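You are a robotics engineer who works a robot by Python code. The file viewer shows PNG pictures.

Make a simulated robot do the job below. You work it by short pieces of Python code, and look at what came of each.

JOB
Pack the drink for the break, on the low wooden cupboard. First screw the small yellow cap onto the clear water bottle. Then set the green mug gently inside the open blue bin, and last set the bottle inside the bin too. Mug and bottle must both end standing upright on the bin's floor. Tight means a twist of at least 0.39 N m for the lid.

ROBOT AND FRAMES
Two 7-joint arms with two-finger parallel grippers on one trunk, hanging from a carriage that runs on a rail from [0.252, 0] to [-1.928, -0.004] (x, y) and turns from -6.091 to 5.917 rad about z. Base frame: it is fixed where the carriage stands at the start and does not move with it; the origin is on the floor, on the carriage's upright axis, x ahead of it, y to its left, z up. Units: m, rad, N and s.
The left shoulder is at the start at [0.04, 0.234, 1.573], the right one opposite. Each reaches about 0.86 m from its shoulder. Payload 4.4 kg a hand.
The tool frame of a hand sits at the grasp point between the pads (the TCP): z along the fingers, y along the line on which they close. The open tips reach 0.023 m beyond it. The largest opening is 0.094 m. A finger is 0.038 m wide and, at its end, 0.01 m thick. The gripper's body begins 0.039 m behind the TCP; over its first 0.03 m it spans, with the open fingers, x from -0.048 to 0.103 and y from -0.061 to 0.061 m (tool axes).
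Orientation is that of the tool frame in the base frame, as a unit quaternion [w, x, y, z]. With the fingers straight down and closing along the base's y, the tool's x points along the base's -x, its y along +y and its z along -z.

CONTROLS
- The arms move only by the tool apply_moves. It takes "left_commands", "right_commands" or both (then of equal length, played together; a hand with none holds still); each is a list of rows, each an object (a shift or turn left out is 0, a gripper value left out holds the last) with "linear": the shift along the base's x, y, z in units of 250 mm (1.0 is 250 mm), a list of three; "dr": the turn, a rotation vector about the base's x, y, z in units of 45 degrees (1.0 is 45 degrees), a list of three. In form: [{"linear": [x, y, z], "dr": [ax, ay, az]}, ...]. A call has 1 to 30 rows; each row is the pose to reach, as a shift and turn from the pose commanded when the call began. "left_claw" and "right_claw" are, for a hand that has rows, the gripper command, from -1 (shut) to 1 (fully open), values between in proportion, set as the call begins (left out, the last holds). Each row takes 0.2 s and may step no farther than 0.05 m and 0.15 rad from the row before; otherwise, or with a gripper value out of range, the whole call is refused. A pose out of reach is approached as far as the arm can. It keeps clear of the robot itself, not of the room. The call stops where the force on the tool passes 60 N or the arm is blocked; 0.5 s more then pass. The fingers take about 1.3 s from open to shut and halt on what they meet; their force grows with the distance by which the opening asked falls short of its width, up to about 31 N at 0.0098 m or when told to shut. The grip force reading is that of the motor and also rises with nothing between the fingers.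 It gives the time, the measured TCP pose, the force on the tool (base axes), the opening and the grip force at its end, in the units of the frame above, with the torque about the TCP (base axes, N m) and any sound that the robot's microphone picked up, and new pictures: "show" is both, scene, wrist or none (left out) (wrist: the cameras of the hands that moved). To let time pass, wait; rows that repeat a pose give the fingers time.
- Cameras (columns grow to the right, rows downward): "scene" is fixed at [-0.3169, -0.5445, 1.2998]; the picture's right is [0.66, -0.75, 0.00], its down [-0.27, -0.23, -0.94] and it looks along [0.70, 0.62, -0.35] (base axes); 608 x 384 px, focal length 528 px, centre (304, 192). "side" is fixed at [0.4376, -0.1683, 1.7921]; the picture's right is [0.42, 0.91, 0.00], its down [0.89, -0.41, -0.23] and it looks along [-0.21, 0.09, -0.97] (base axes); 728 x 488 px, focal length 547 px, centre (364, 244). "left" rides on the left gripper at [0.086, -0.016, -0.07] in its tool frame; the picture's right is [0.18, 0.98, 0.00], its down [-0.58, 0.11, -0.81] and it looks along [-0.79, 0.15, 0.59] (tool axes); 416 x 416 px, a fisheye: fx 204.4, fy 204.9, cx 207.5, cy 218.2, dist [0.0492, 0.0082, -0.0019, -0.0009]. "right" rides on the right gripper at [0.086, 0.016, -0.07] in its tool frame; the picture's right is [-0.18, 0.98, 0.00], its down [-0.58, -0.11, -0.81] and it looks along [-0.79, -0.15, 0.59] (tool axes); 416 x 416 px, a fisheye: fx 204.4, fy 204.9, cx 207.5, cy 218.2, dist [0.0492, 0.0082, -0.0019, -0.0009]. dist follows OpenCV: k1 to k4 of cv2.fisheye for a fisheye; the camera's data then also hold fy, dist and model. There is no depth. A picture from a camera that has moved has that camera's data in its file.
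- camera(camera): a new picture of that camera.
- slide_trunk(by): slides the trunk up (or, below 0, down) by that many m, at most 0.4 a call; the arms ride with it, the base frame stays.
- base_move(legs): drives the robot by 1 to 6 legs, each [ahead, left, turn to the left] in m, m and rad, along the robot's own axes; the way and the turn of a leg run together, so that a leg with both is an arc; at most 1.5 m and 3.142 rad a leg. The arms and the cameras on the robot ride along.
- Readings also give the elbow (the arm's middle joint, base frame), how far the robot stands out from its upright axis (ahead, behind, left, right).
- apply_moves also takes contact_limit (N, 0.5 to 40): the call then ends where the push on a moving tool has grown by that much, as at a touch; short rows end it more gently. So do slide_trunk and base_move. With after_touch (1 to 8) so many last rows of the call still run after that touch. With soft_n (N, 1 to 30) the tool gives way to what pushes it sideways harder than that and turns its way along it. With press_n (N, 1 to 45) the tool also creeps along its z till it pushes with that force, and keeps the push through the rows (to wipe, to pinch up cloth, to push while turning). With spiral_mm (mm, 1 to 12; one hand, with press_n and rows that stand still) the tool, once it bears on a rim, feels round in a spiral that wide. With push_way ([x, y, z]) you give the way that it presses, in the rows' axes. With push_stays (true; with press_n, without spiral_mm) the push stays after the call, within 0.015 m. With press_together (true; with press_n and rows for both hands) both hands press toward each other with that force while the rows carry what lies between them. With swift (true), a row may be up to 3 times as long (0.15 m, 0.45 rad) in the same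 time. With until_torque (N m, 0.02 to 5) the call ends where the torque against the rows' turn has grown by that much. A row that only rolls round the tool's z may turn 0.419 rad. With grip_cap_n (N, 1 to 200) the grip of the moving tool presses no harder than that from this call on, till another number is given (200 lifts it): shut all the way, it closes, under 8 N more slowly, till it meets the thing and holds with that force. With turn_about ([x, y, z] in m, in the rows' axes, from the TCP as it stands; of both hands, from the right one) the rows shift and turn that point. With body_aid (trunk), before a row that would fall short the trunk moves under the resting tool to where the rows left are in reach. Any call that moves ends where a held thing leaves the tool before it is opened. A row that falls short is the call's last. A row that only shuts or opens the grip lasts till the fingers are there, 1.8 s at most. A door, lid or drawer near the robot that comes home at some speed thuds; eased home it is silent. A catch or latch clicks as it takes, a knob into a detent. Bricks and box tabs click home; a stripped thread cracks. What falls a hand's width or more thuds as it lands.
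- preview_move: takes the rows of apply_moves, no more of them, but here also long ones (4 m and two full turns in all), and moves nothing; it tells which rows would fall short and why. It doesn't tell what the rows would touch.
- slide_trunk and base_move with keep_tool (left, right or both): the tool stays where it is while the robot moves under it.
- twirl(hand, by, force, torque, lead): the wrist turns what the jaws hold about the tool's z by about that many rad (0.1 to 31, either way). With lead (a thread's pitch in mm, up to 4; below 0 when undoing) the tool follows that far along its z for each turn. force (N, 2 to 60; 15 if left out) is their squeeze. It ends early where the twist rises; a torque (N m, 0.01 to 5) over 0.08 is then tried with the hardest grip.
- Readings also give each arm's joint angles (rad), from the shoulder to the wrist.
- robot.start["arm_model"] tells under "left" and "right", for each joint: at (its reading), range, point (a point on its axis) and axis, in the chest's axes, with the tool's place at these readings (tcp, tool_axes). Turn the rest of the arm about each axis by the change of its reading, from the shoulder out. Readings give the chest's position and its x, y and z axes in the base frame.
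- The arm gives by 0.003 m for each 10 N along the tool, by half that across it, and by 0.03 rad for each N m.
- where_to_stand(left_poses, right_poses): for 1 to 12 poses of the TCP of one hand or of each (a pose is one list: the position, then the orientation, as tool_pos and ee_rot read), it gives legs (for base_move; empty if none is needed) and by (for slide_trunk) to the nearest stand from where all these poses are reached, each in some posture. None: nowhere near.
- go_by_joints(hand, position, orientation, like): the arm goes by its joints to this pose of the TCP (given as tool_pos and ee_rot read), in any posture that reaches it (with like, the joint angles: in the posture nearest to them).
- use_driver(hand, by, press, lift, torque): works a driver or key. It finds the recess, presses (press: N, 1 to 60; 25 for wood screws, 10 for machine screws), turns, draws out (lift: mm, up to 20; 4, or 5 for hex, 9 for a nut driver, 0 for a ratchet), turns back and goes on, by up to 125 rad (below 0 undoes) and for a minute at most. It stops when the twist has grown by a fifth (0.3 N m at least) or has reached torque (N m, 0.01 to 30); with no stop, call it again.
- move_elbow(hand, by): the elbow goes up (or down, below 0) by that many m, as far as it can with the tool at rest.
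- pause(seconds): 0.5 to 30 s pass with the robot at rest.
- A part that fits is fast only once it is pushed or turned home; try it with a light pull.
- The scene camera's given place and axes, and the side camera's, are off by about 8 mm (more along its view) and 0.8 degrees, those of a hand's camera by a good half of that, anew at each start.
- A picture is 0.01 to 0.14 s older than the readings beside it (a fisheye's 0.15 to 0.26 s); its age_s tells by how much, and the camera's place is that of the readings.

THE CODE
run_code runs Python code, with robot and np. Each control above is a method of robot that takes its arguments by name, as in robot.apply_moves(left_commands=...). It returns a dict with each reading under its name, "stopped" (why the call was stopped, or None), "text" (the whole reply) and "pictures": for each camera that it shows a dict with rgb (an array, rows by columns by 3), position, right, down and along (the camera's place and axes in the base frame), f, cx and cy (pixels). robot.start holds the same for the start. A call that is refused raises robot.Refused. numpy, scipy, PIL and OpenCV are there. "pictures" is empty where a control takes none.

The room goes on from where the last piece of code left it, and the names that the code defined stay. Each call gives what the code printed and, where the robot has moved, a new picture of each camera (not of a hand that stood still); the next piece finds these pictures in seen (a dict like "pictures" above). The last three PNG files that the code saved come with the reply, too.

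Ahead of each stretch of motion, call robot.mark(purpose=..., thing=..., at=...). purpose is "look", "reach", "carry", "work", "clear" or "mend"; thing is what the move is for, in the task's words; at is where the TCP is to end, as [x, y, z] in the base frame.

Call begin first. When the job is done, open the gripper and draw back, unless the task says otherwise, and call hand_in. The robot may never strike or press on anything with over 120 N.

Request:
begin()

```text
The code runs in /workdir/runs/start0.
time_s: 0.0
left_tool_pos: [0.445, 0.0563, 1.1891]
left_ee_rot: [0.001, 0.0, 1.0, 0.0]
left_force: [0.0, -0.8, 0.8]
left_torque: [0.0, 0.0, -0.01]
left_finger_gap: 0.0938
left_grip_force: 0.1
left_joint angles: [0.661, 0.328, -1.03, 1.761, 0.744, -1.812, 1.082]
left_elbow: [0.2744, 0.331, 1.2953]
right_tool_pos: [0.4612, -0.3163, 1.1834]
right_ee_rot: [0.0, 0.0, 1.0, 0.001]
right_force: [-0.4, -0.8, 0.4]
right_torque: [0.0, 0.01, 0.03]
right_finger_gap: 0.0941
right_grip_force: 0.0
right_joint angles: [0.243, 0.328, -0.075, 1.796, 0.372, -2.0, 0.157]
right_elbow: [0.1566, -0.354, 1.2382]
trunk travel left (down, up): [-0.71, 0.06]
robot x, y, heading: [0.0003, 0.0026, 0.002]
stands out: [0.51, 0.094, 0.404, 0.419]
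chest position: [-0.0005, -0.0001, 1.5727]
chest axes: [[1.0, 0.0, 0.0], [0.0, 1.0, 0.0], [0.0, 0.0, 1.0]]
at 0 s; pictures: scene, right, left, side
```

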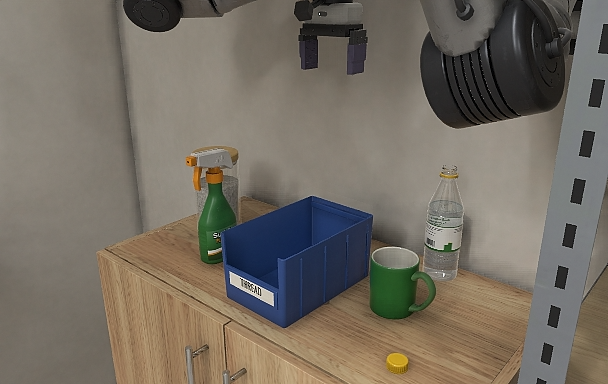

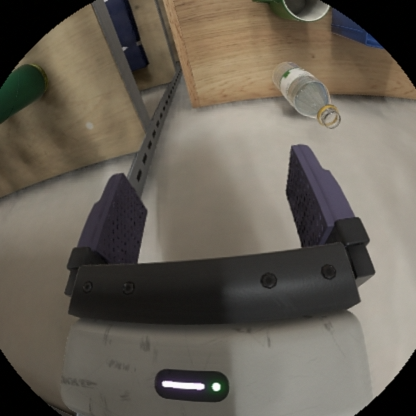

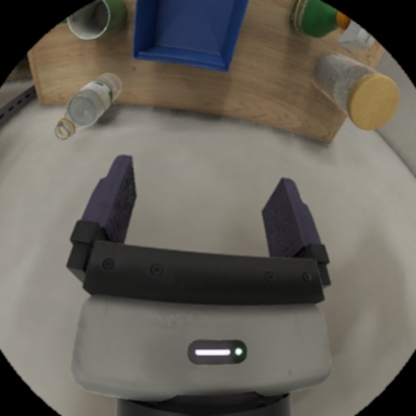

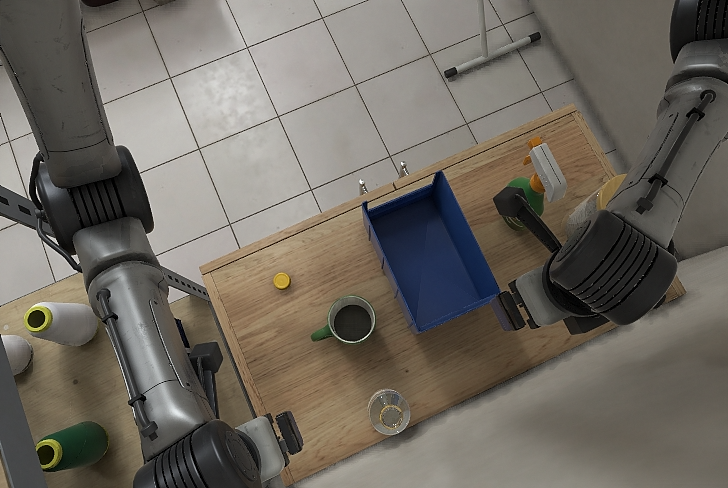

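```python
from PIL import Image
import cv2, json
S=robot.start
print(S.keys())
for k,p in S['pictures'].items():
    print(k,{kk:(v if kk!='rgb' else v.shape) for kk,v in p.items()})
print(json.dumps(S['arm_model'],default=lambda o:np.array(o).tolist()))
def save(p,name,box=None,s=3):
    a=p['rgb'] if isinstance(p,dict) else p
    if box: a=a[box[1]:box[3],box[0]:box[2]]
    Image.fromarray(a).resize((a.shape[1]*s,a.shape[0]*s),Image.BICUBIC).save(name)
P0=S['pictures']
save(P0['scene'],'a.png',(180,130,480,384),4)
save(P0['side'],'b.png',(250,150,530,450),4)
```

```text
dict_keys(['stopped', 'text', 'time_s', 'left_tool_pos', 'left_ee_rot', 'left_force', 'left_torque', 'left_finger_gap', 'left_grip_force', 'left_joint angles', 'left_elbow', 'right_tool_pos', 'right_ee_rot', 'right_force', 'right_torque', 'right_finger_gap', 'right_grip_force', 'right_joint angles', 'right_elbow', 'trunk travel left (down, up)', 'robot x, y, heading', 'stands out', 'chest position', 'chest axes', 'pictures', 'arm_model'])
scene {'position': array([-0.3169, -0.5445,  1.2998]), 'right': array([ 0.6597, -0.7516,  0.    ]), 'down': array([-0.2664, -0.2338, -0.9351]), 'along': array([ 0.7028,  0.6169, -0.3544]), 'f': 527.5, 'cx': 304.0, 'cy': 192.0, 'age_s': 0.016, 'rgb': (384, 608, 3)}
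right {'position': array([ 0.3773, -0.2997,  1.2531]), 'right': array([1.836e-01, 9.830e-01, 2.000e-04]), 'down': array([ 0.5803, -0.1086,  0.8071]), 'along': array([ 0.7934, -0.1481, -0.5905]), 'f': 204.4, 'cx': 207.5, 'cy': 218.2, 'fy': 204.9, 'dist': array([ 0.0492,  0.0082, -0.0019, -0.0009]), 'model': 'fisheye', 'age_s': 0.18, 'rgb': (416, 416, 3)}
left {'position': array([0.3598, 0.0402, 1.2599]), 'right': array([-0.1845,  0.9829, -0.001 ]), 'down': array([0.5819, 0.1101, 0.8058]), 'along': array([ 0.7921,  0.148 , -0.5922]), 'f': 204.4, 'cx': 207.5, 'cy': 218.2, 'fy': 204.9, 'dist': array([ 0.0492,  0.0082, -0.0019, -0.0009]), 'model': 'fisheye', 'age_s': 0.218, 'rgb': (416, 416, 3)}
side {'position': array([ 0.4376, -0.1683,  1.7921]), 'right': array([0.4159, 0.9094, 0.    ]), 'down': array([ 0.886 , -0.4051, -0.2257]), 'along': array([-0.2053,  0.0939, -0.9742]), 'f': 546.7, 'cx': 364.0, 'cy': 244.0, 'age_s': 0.043, 'rgb': (488, 728, 3)}
{"left": {"at": [0.66061, 0.32865, -1.02922, 1.76139, 0.74334, -1.81095, 1.0821], "range": [[-1.15192, 2.96706], [-0.40143, 2.56563], [-2.56563, 2.56563], [0.03491, 2.51327], [-2.86234, 2.86234], [-2.00713, 2.00713], [-3.00197, 3.00197]], "point": [[0.04, 0.1614, 0.0], [0.04, 0.2344, 0.0], [0.1053, 0.2706, -0.0839], [0.2755, 0.3298, -0.2768], [0.3443, 0.2456, -0.2744], [0.4453, 0.0558, -0.2218], [0.4453, 0.0558, -0.2768]], "axis": [[0.0, -1.0, 0.0], [0.7896, 0.0, 0.6136], [-0.5808, -0.3227, 0.7473], [-0.5745, -0.4879, -0.6572], [-0.4562, 0.8575, -0.2378], [-0.8829, -0.4696, 0.0001], [0.0002, 0.0, 1.0]], "slides": [false, false, false, false, false, false, false], "tcp": [0.4453, 0.0558, -0.3838], "tool_axes": [[-1.0, -0.0002, 0.0002], [-0.0002, 1.0, 0.0], [-0.0002, 0.0, -1.0]]}, "right": {"at": [0.24208, 0.32777, -0.07592, 1.79664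, 0.37123, -1.99945, 0.15691], "range": [[-1.15192, 2.96706], [-0.40143, 2.56563], [-2.56563, 2.56563], [0.03491, 2.51327], [-2.86234, 2.86234], [-2.00713, 2.00713], [-3.00197, 3.00197]], "point": [[0.04, -0.1614, 0.0], [0.04, -0.2343, 0.0], [0.0655, -0.2705, -0.1032], [0.1554, -0.3527, -0.3375], [0.2628, -0.3472, -0.3207], [0.4616, -0.3158, -0.2287], [0.4616, -0.3158, -0.2837]], "axis": [[0.0, -1.0, 0.0], [-0.9708, 0.0, -0.2397], [0.2269, -0.322, -0.9192], [-0.0033, -0.944, 0.3299], [0.8984, 0.142, 0.4156], [0.1562, -0.9877, 0.0], [-0.0001, 0.0, -1.0]], "slides": [false, false, false, false, false, false, false], "tcp": [0.4616, -0.3157, -0.3907], "tool_axes": [[-1.0, 0.0001, 0.0001], [0.0001, 1.0, 0.0], [-0.0001, 0.0, -1.0]]}}
at 0 s; pictures: a.png, b.png
```

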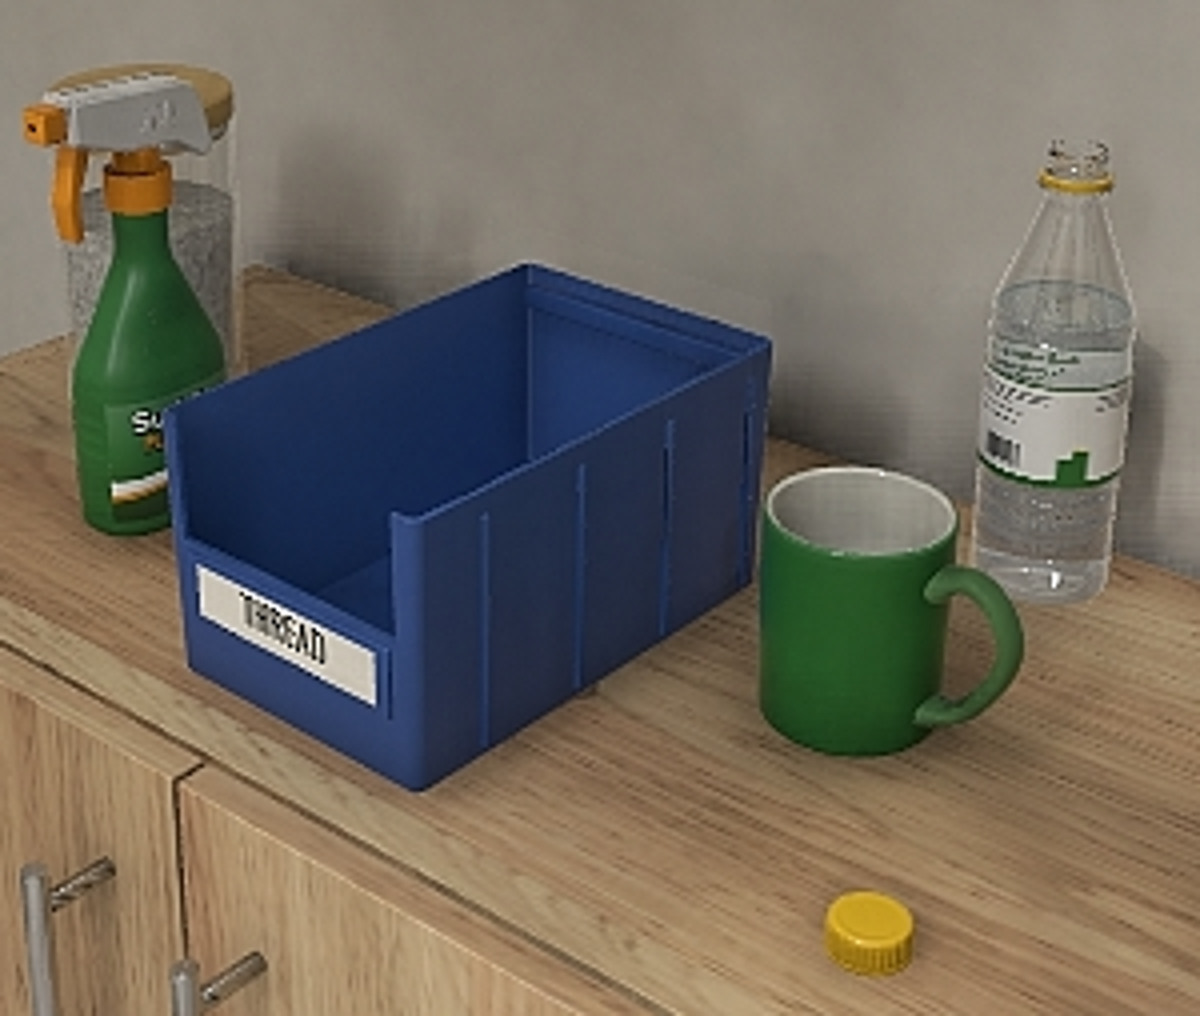

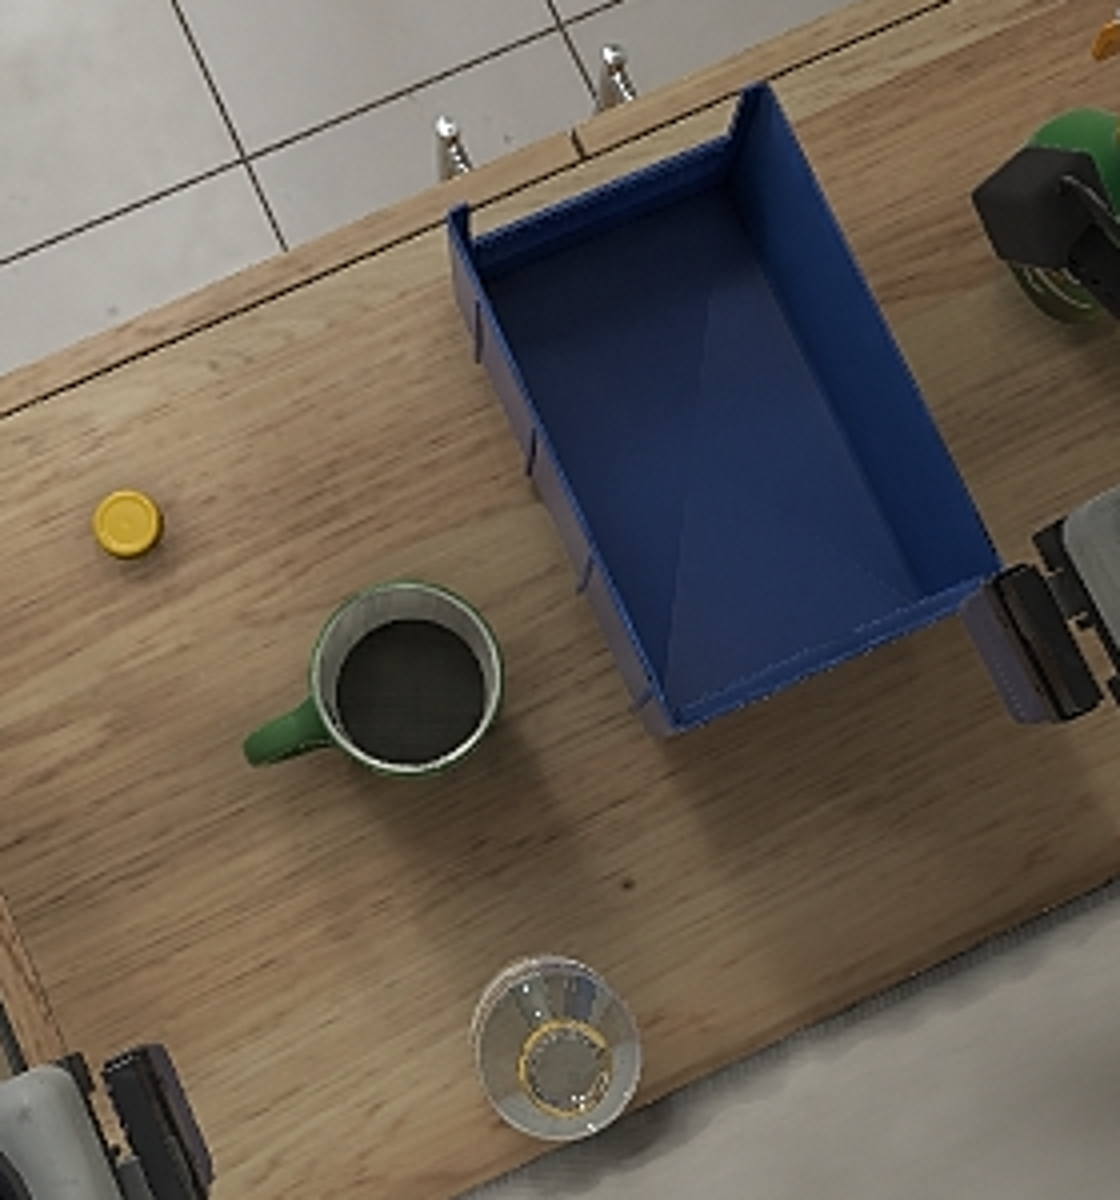

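```python
def ray(p,u,v):
    if p.get('model')=='fisheye':
        K=np.array([[p['f'],0,p['cx']],[0,p['fy'],p['cy']],[0,0,1]])
        x=(u-p['cx'])/p['f'];y=(v-p['cy'])/p['fy']
        td=np.hypot(x,y);th=td;k=p['dist']
        for i in range(30):
            th=td/(1+k[0]*th**2+k[1]*th**4+k[2]*th**6+k[3]*th**8)
        d=np.array([x/td*np.sin(th),y/td*np.sin(th),np.cos(th)])
    else:
        d=np.array([(u-p['cx'])/p['f'],(v-p['cy'])/p['f'],1])
    w=d[0]*np.array(p['right'])+d[1]*np.array(p['down'])+d[2]*np.array(p['along'])
    return np.array(p['position']),w/np.linalg.norm(w)
def proj(p,X):
    X=np.atleast_2d(X)-np.array(p['position'])
    x=X@p['right'];y=X@p['down'];z=X@p['along']
    if p.get('model')=='fisheye':
        r=np.hypot(x,y);th=np.arctan2(r,z);k=p['dist']
        td=th*(1+k[0]*th**2+k[1]*th**4+k[2]*th**6+k[3]*th**8)
        return np.c_[p['cx']+p['f']*td*x/r,p['cy']+p['fy']*td*y/r]
    return np.c_[p['cx']+p['f']*x/z,p['cy']+p['f']*y/z]
def tri(obs):
    A=np.zeros((3,3));b=np.zeros(3);R=[ray(*o) for o in obs]
    for o,d in R:
        M=np.eye(3)-np.outer(d,d);A+=M;b+=M@o
    X=np.linalg.solve(A,b)
    return X.round(4),[round(float(np.linalg.norm(np.cross(X-o,d))),4) for o,d in R]
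def onz(p,u,v,z):
    o,d=ray(p,u,v);return (o+d*(z-o[2])/d[2]).round(4)
sc=lambda u,v:(P0['scene'],180+u/4,130+v/4)
sd=lambda u,v:(P0['side'],250+u/4,150+v/4)
print('cap top',tri([sc(869,915),sd(127,523)]))
print('mug rim',tri([sc(862,510),sd(407,680)]))
print('bottle ring',tri([sc(1076,181),sd(566,1068)]))
print('bin corners top: near-right',tri([sc(413,521),sd(451,214)]))
print('near-left',tri([sc(170,411),sd(764,84)]))
print('far-left',tri([sc(528,265),sd(1003,575)]))
print('far-right',tri([sc(770,341),sd(676,730)]))
save(P0['right'],'a.png',(170,0,400,150),5)
save(P0['left'],'b.png',(10,0,260,150),5)
save(P0['side'],'c.png',None,2)
```

```text
cap top (array([ 0.2319, -0.2379,  0.8144]), [0.0004, 0.0004])
mug rim (array([ 0.3559, -0.1525,  0.8962]), [0.0005, 0.0005])
bottle ring (array([ 0.5099, -0.1587,  0.9992]), [0.001, 0.001])
bin corners top: near-right (array([ 0.1909, -0.0577,  0.924 ]), [0.0002, 0.0002])
near-left (array([0.1941, 0.0854, 0.9241]), [0.0002, 0.0002])
far-left (array([0.4193, 0.0802, 0.9249]), [0.0005, 0.0005])
far-right (array([ 0.4195, -0.064 ,  0.925 ]), [0.0017, 0.0017])
at 0 s; pictures: a.png, b.png, c.png
```

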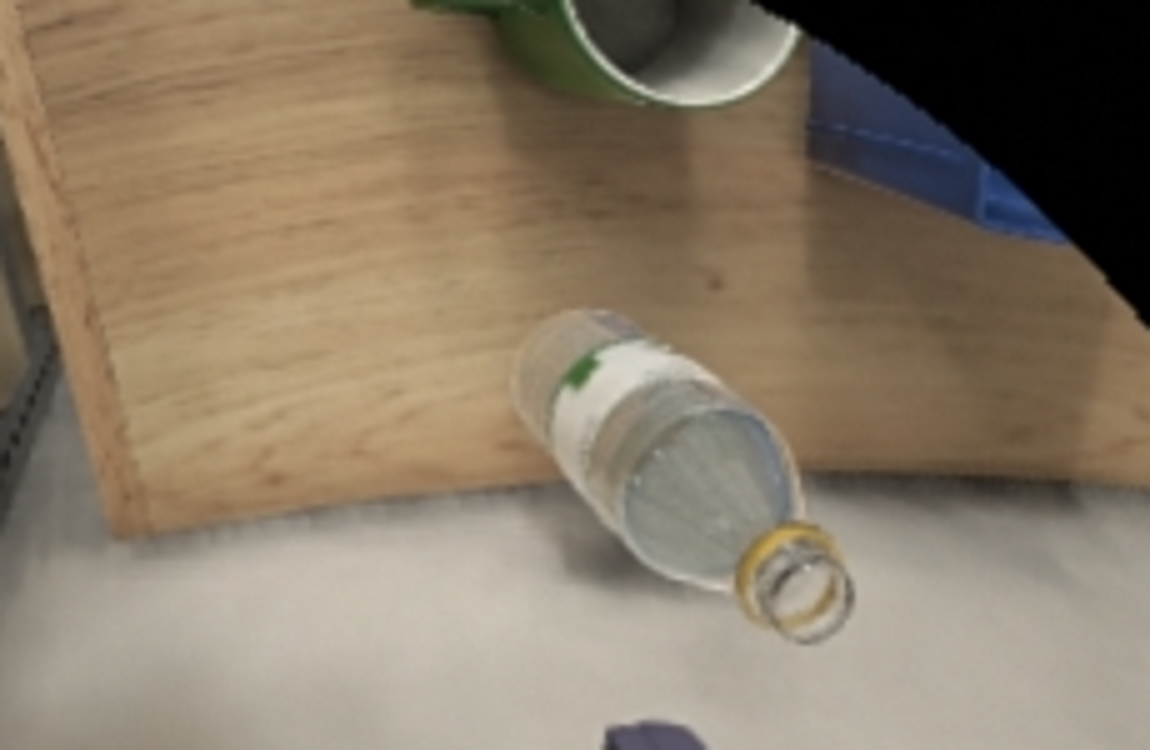

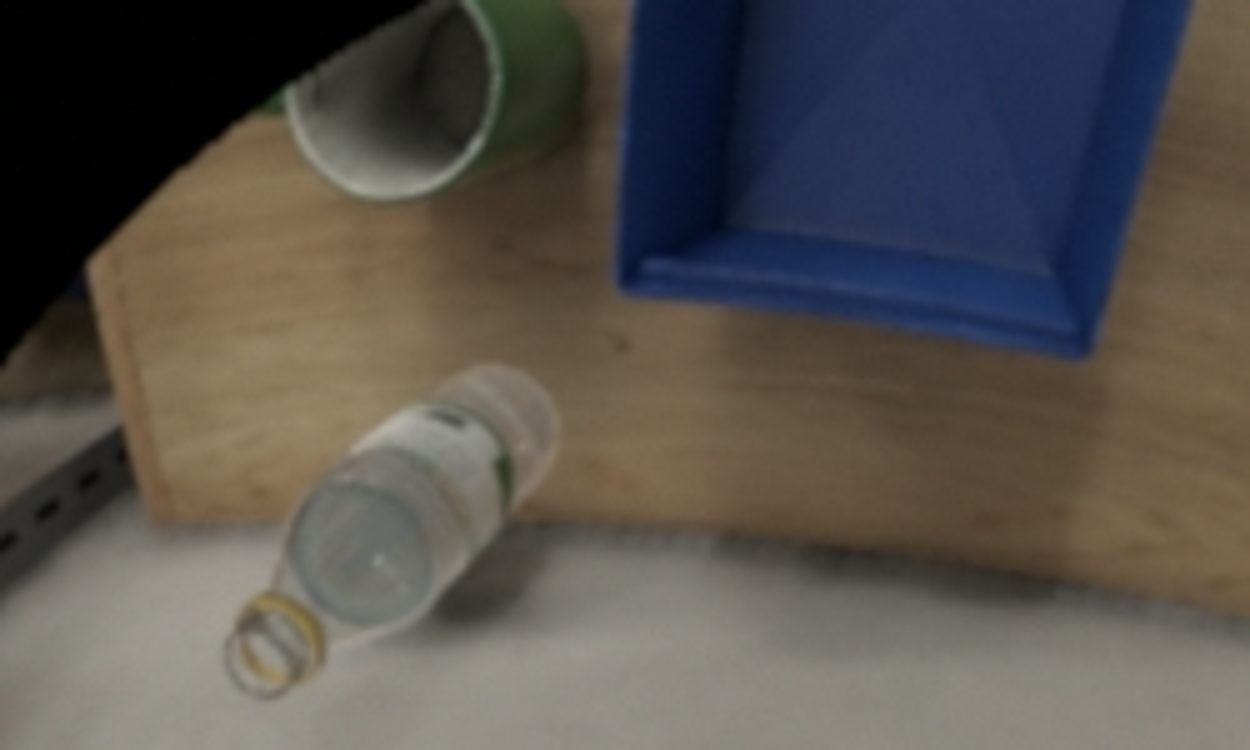

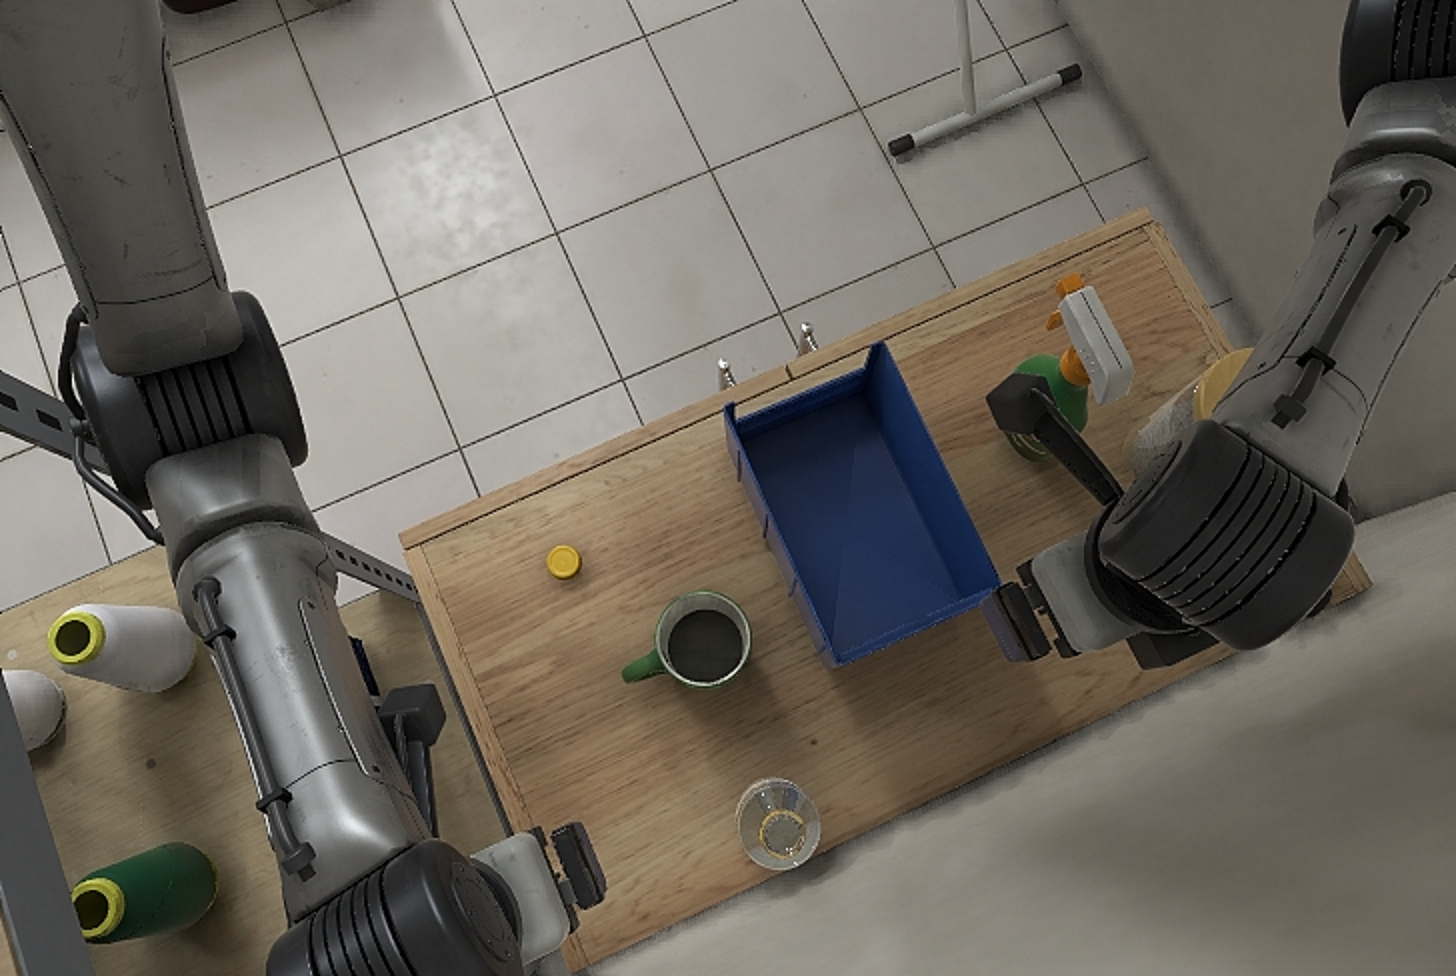

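```python
R_=lambda u,v:(P0['right'],170+u/5,v/5)
L_=lambda u,v:(P0['left'],10+u/5,v/5)
print('mouth hands',tri([R_(810,597),L_(264,654)]), 'all',tri([R_(810,597),L_(264,654),sc(1079,146),sd(568,1073)]))
print('ring hands',tri([R_(790,574),L_(281,638)]))
print('knot',tri([R_(714,283),L_(620,344)]),tri([R_(714,283),L_(620,344),sd(627,885)]))
print('bin far right',tri([R_(982,226),L_(622,292)]))
print('cupboard far right',tri([R_(112,540),L_(155,526)]))
for n,uv in dict(nr=(200,267),nl=(574,104),fl=(686,293),fr=(287,485)).items(): print(n,onz(P0['side'],*uv,0.80))
print('nl tri',tri([(P0['side'],574,104),(P0['scene'],97,252)]))
save(P0['scene'],'a.png',None,2)
save(P0['right'],'b.png',None,3)
save(P0['left'],'c.png',None,3)
for z in [0.5,0.6,0.7,0.8,1.0,1.2,1.3,1.4,1.5]:
    print(z,onz(P0['side'],205,292,z),onz(P0['side'],2,200,z),onz(P0['side'],2,345,z),onz(P0['side'],45,486,z))
for uv in [(545,380),(575,190),(600,10)]:
    o,d=ray(P0['scene'],*uv);print([ (o+d*(x-o[0])/d[0]).round(3) for x in (0.1,0.15,0.2)])
```

```text
mouth hands (array([ 0.5167, -0.151 ,  1.0077]), [0.0025, 0.0025]) all (array([ 0.514 , -0.1546,  1.0114]), [0.0022, 0.0063, 0.0022, 0.006])
ring hands (array([ 0.5169, -0.1515,  0.9959]), [0.0036, 0.0036])
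knot (array([ 0.4779, -0.0954,  0.7988]), [0.0045, 0.0045]) (array([ 0.4746, -0.0972,  0.8022]), [0.0021, 0.0075, 0.0056])
bin far right (array([ 0.4269, -0.0581,  0.9247]), [0.0053, 0.0053])
cupboard far right (array([ 0.5745, -0.3718,  0.7838]), [0.0038, 0.0038])
nr [ 0.1423 -0.3659  0.8   ]
nl [0.1427 0.4238 0.8   ]
fl [0.5564 0.4235 0.8   ]
fr [ 0.5547 -0.3649  0.8   ]
nl tri (array([0.1393, 0.4298, 0.7918]), [0.0011, 0.0011])
0.5 [ 0.1146 -0.4363  0.5   ] [-0.3084 -0.8112  0.5   ] [ 0.0344 -0.9099  0.5   ] [ 0.3705 -0.9094  0.5   ]
0.6 [ 0.1396 -0.4155  0.6   ] [-0.2507 -0.7614  0.6   ] [ 0.0656 -0.8525  0.6   ] [ 0.3757 -0.852   0.6   ]
0.7 [ 0.1646 -0.3948  0.7   ] [-0.193  -0.7117  0.7   ] [ 0.0968 -0.7951  0.7   ] [ 0.3809 -0.7947  0.7   ]
0.8 [ 0.1896 -0.3741  0.8   ] [-0.1352 -0.6619  0.8   ] [ 0.128  -0.7377  0.8   ] [ 0.3861 -0.7373  0.8   ]
1.0 [ 0.2396 -0.3326  1.    ] [-0.0197 -0.5624  1.    ] [ 0.1904 -0.6229  1.    ] [ 0.3965 -0.6226  1.    ]
1.2 [ 0.2896 -0.2911  1.2   ] [ 0.0957 -0.4629  1.2   ] [ 0.2528 -0.5082  1.2   ] [ 0.4068 -0.5079  1.2   ]
1.3 [ 0.3146 -0.2704  1.3   ] [ 0.1535 -0.4131  1.3   ] [ 0.284  -0.4508  1.3   ] [ 0.412  -0.4505  1.3   ]
1.4 [ 0.3396 -0.2496  1.4   ] [ 0.2112 -0.3634  1.4   ] [ 0.3152 -0.3934  1.4   ] [ 0.4172 -0.3932  1.4   ]
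1.5 [ 0.3646 -0.2289  1.5   ] [ 0.2689 -0.3136  1.5   ] [ 0.3465 -0.336   1.5   ] [ 0.4224 -0.3358  1.5   ]
[array([ 0.1  , -0.457,  0.984]), array([ 0.15 , -0.447,  0.947]), array([ 0.2  , -0.436,  0.909])]
[array([ 0.1  , -0.452,  1.16 ]), array([ 0.15 , -0.441,  1.143]), array([ 0.2  , -0.43 ,  1.126])]
[array([ 0.1  , -0.446,  1.288]), array([ 0.15 , -0.434,  1.287]), array([ 0.2  , -0.422,  1.286])]
at 0 s; pictures: a.png, b.png, c.png
```

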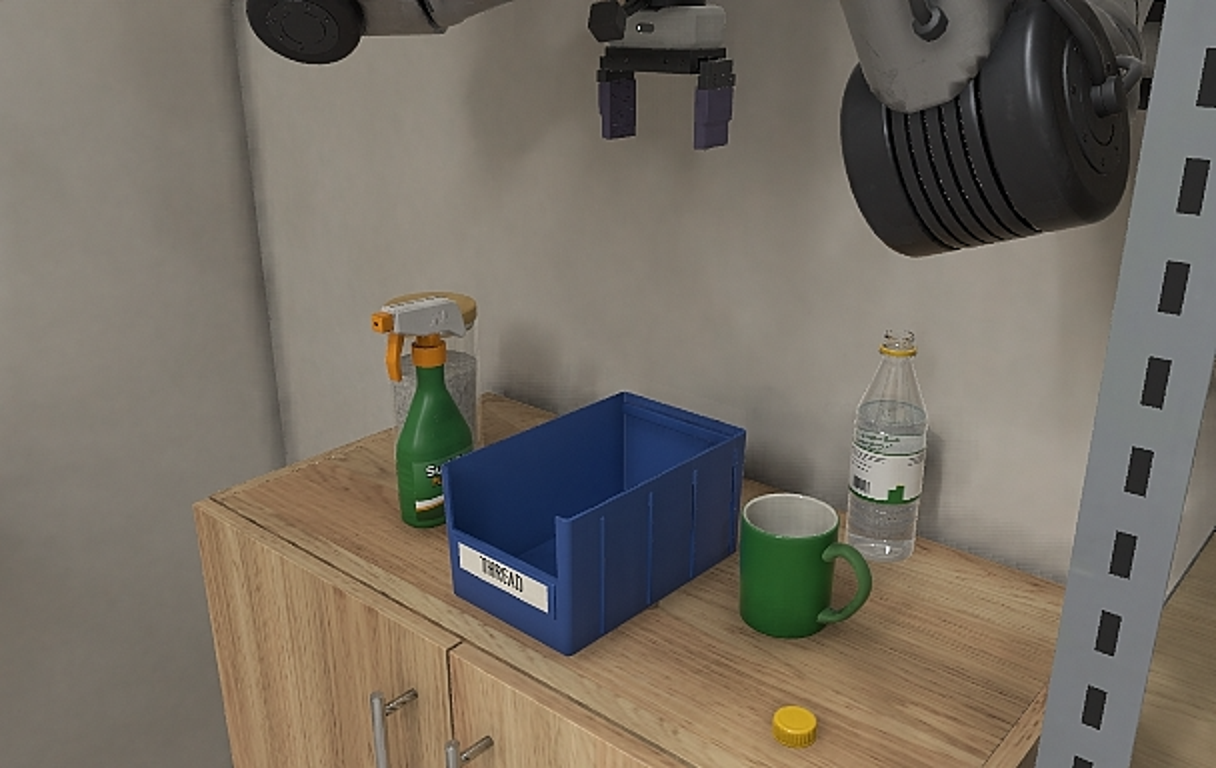

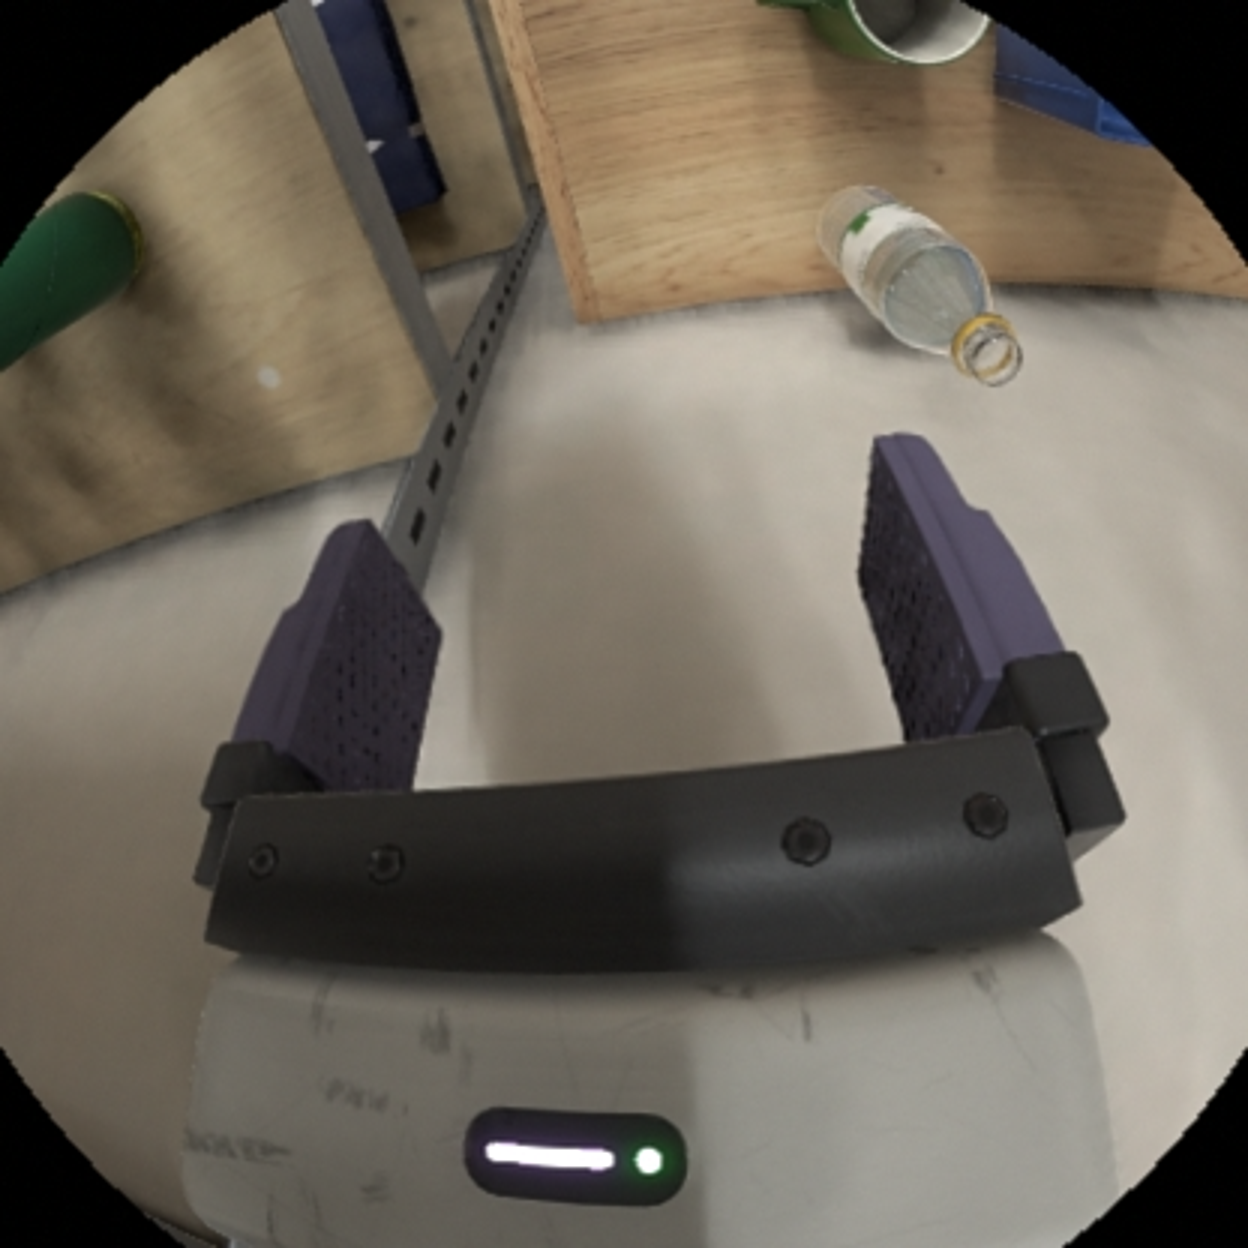

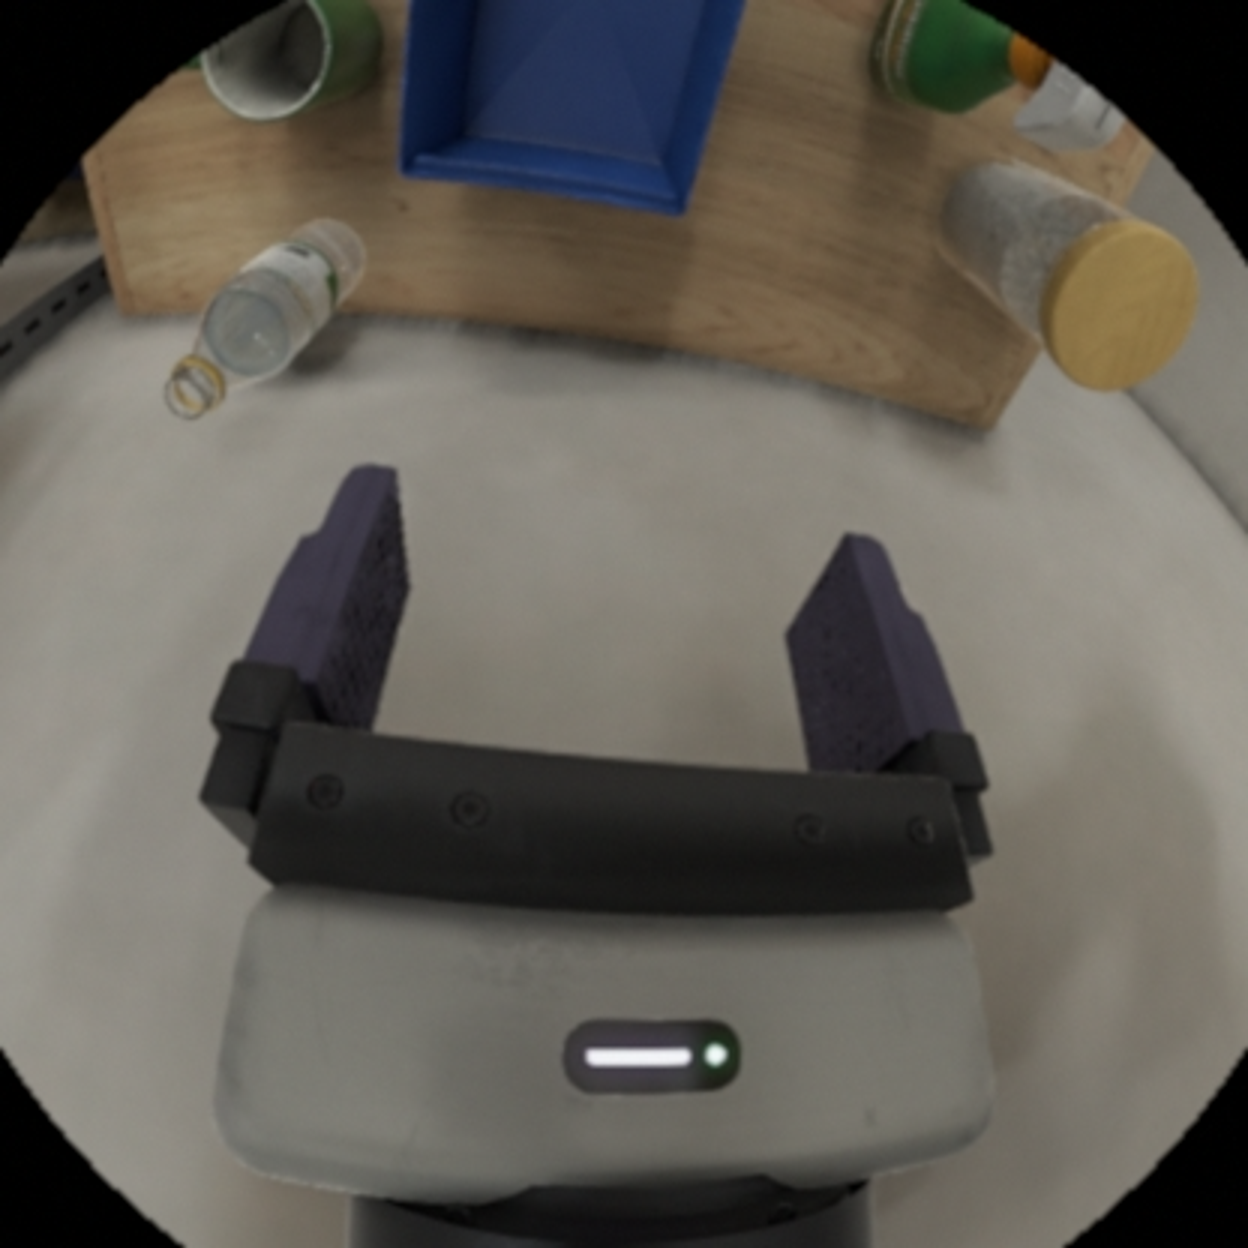

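```python
from scipy.spatial.transform import Rotation as Rot
from scipy.optimize import least_squares
def q2R(q): return Rot.from_quat([q[1],q[2],q[3],q[0]]).as_matrix()
def R2q(R):
    q=Rot.from_matrix(R).as_quat();return [float(q[3]),float(q[0]),float(q[1]),float(q[2])]
def avgpic(name,n=8):
    ps=[robot.camera(camera=name)['pictures'][name] for i in range(n)]
    p=dict(ps[-1]);p['rgb']=np.mean([q['rgb'].astype(float) for q in ps],0).round().astype(np.uint8);return p
A0={k:avgpic(k) for k in ['scene','side','left','right']}
def over(p,name,box,s,pts=None,lines=None,gamma=1.0):
    a=p['rgb'][box[1]:box[3],box[0]:box[2]]
    a=(255*(a/255.)**gamma).astype(np.uint8)
    im=np.array(Image.fromarray(a).resize((a.shape[1]*s,a.shape[0]*s),Image.BICUBIC))
    off=0.5 if p.get('model')=='fisheye' else 0.0
    f=lambda X:((proj(p,X)+off-np.array(box[:2]))*s)
    if pts is not None:
        for u in f(pts): cv2.circle(im,(int(round(u[0])),int(round(u[1]))),2,(255,0,0),-1)
    for L in (lines or []):
        cv2.polylines(im,[f(L).round().astype(np.int32)],False,(255,0,0),1)
    if name: Image.fromarray(im).save(name)
    return im
def fingers(pos,R,gap):
    out=[]
    for sg in (1,-1):
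        y=sg*gap/2
        out.append(np.array([[.019,y,-.039],[.019,y,.023],[-.019,y,.023],[-.019,y,-.039]])@R.T+pos)
        out.append(np.array([[.019,y,.023],[.019,y+sg*.01,.023],[-.019,y+sg*.01,.023],[-.019,y,.023]])@R.T+pos)
    return out
FL=fingers(np.array(S['left_tool_pos']),q2R(S['left_ee_rot']),.094);FR=fingers(np.array(S['right_tool_pos']),q2R(S['right_ee_rot']),.094)
over(A0['scene'],'a.png',(280,0,390,90),10,lines=FL,gamma=.6)
i1=over(A0['side'],None,(480,170,690,350),5,lines=FL,gamma=.6);i2=over(A0['side'],None,(120,308,330,488),5,lines=FR,gamma=.6)
Image.fromarray(np.hstack([i1,i2])).save('b.png')
i1=over(A0['left'],None,(50,130,380,330),3,lines=FL,gamma=.6);i2=over(A0['right'],None,(50,130,380,330),3,lines=FR,gamma=.6)
Image.fromarray(np.vstack([i1,i2])).save('c.png')
print(robot.camera(camera='side')['text'])
print(onz(P0['side'],682,258,0),onz(P0['side'],726,248,0),onz(P0['side'],532,2,0),onz(P0['side'],615,145,0))
r=robot.preview_move(right_commands=[{"linear":[-0.229/.25,0.078/.25,-0.36/.25]}]);print(r)
```

```text
taken
[0.5461 0.9518 0.    ] [0.5782 1.1045 0.    ] [-0.5252  0.9646  0.    ] [0.102  0.9545 0.    ]
{'stopped': None, 'text': 'every row is in reach', 'every row is in reach': '', 'pictures': {}}
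at 0 s; pictures: scene, side, a.png, c.png
```

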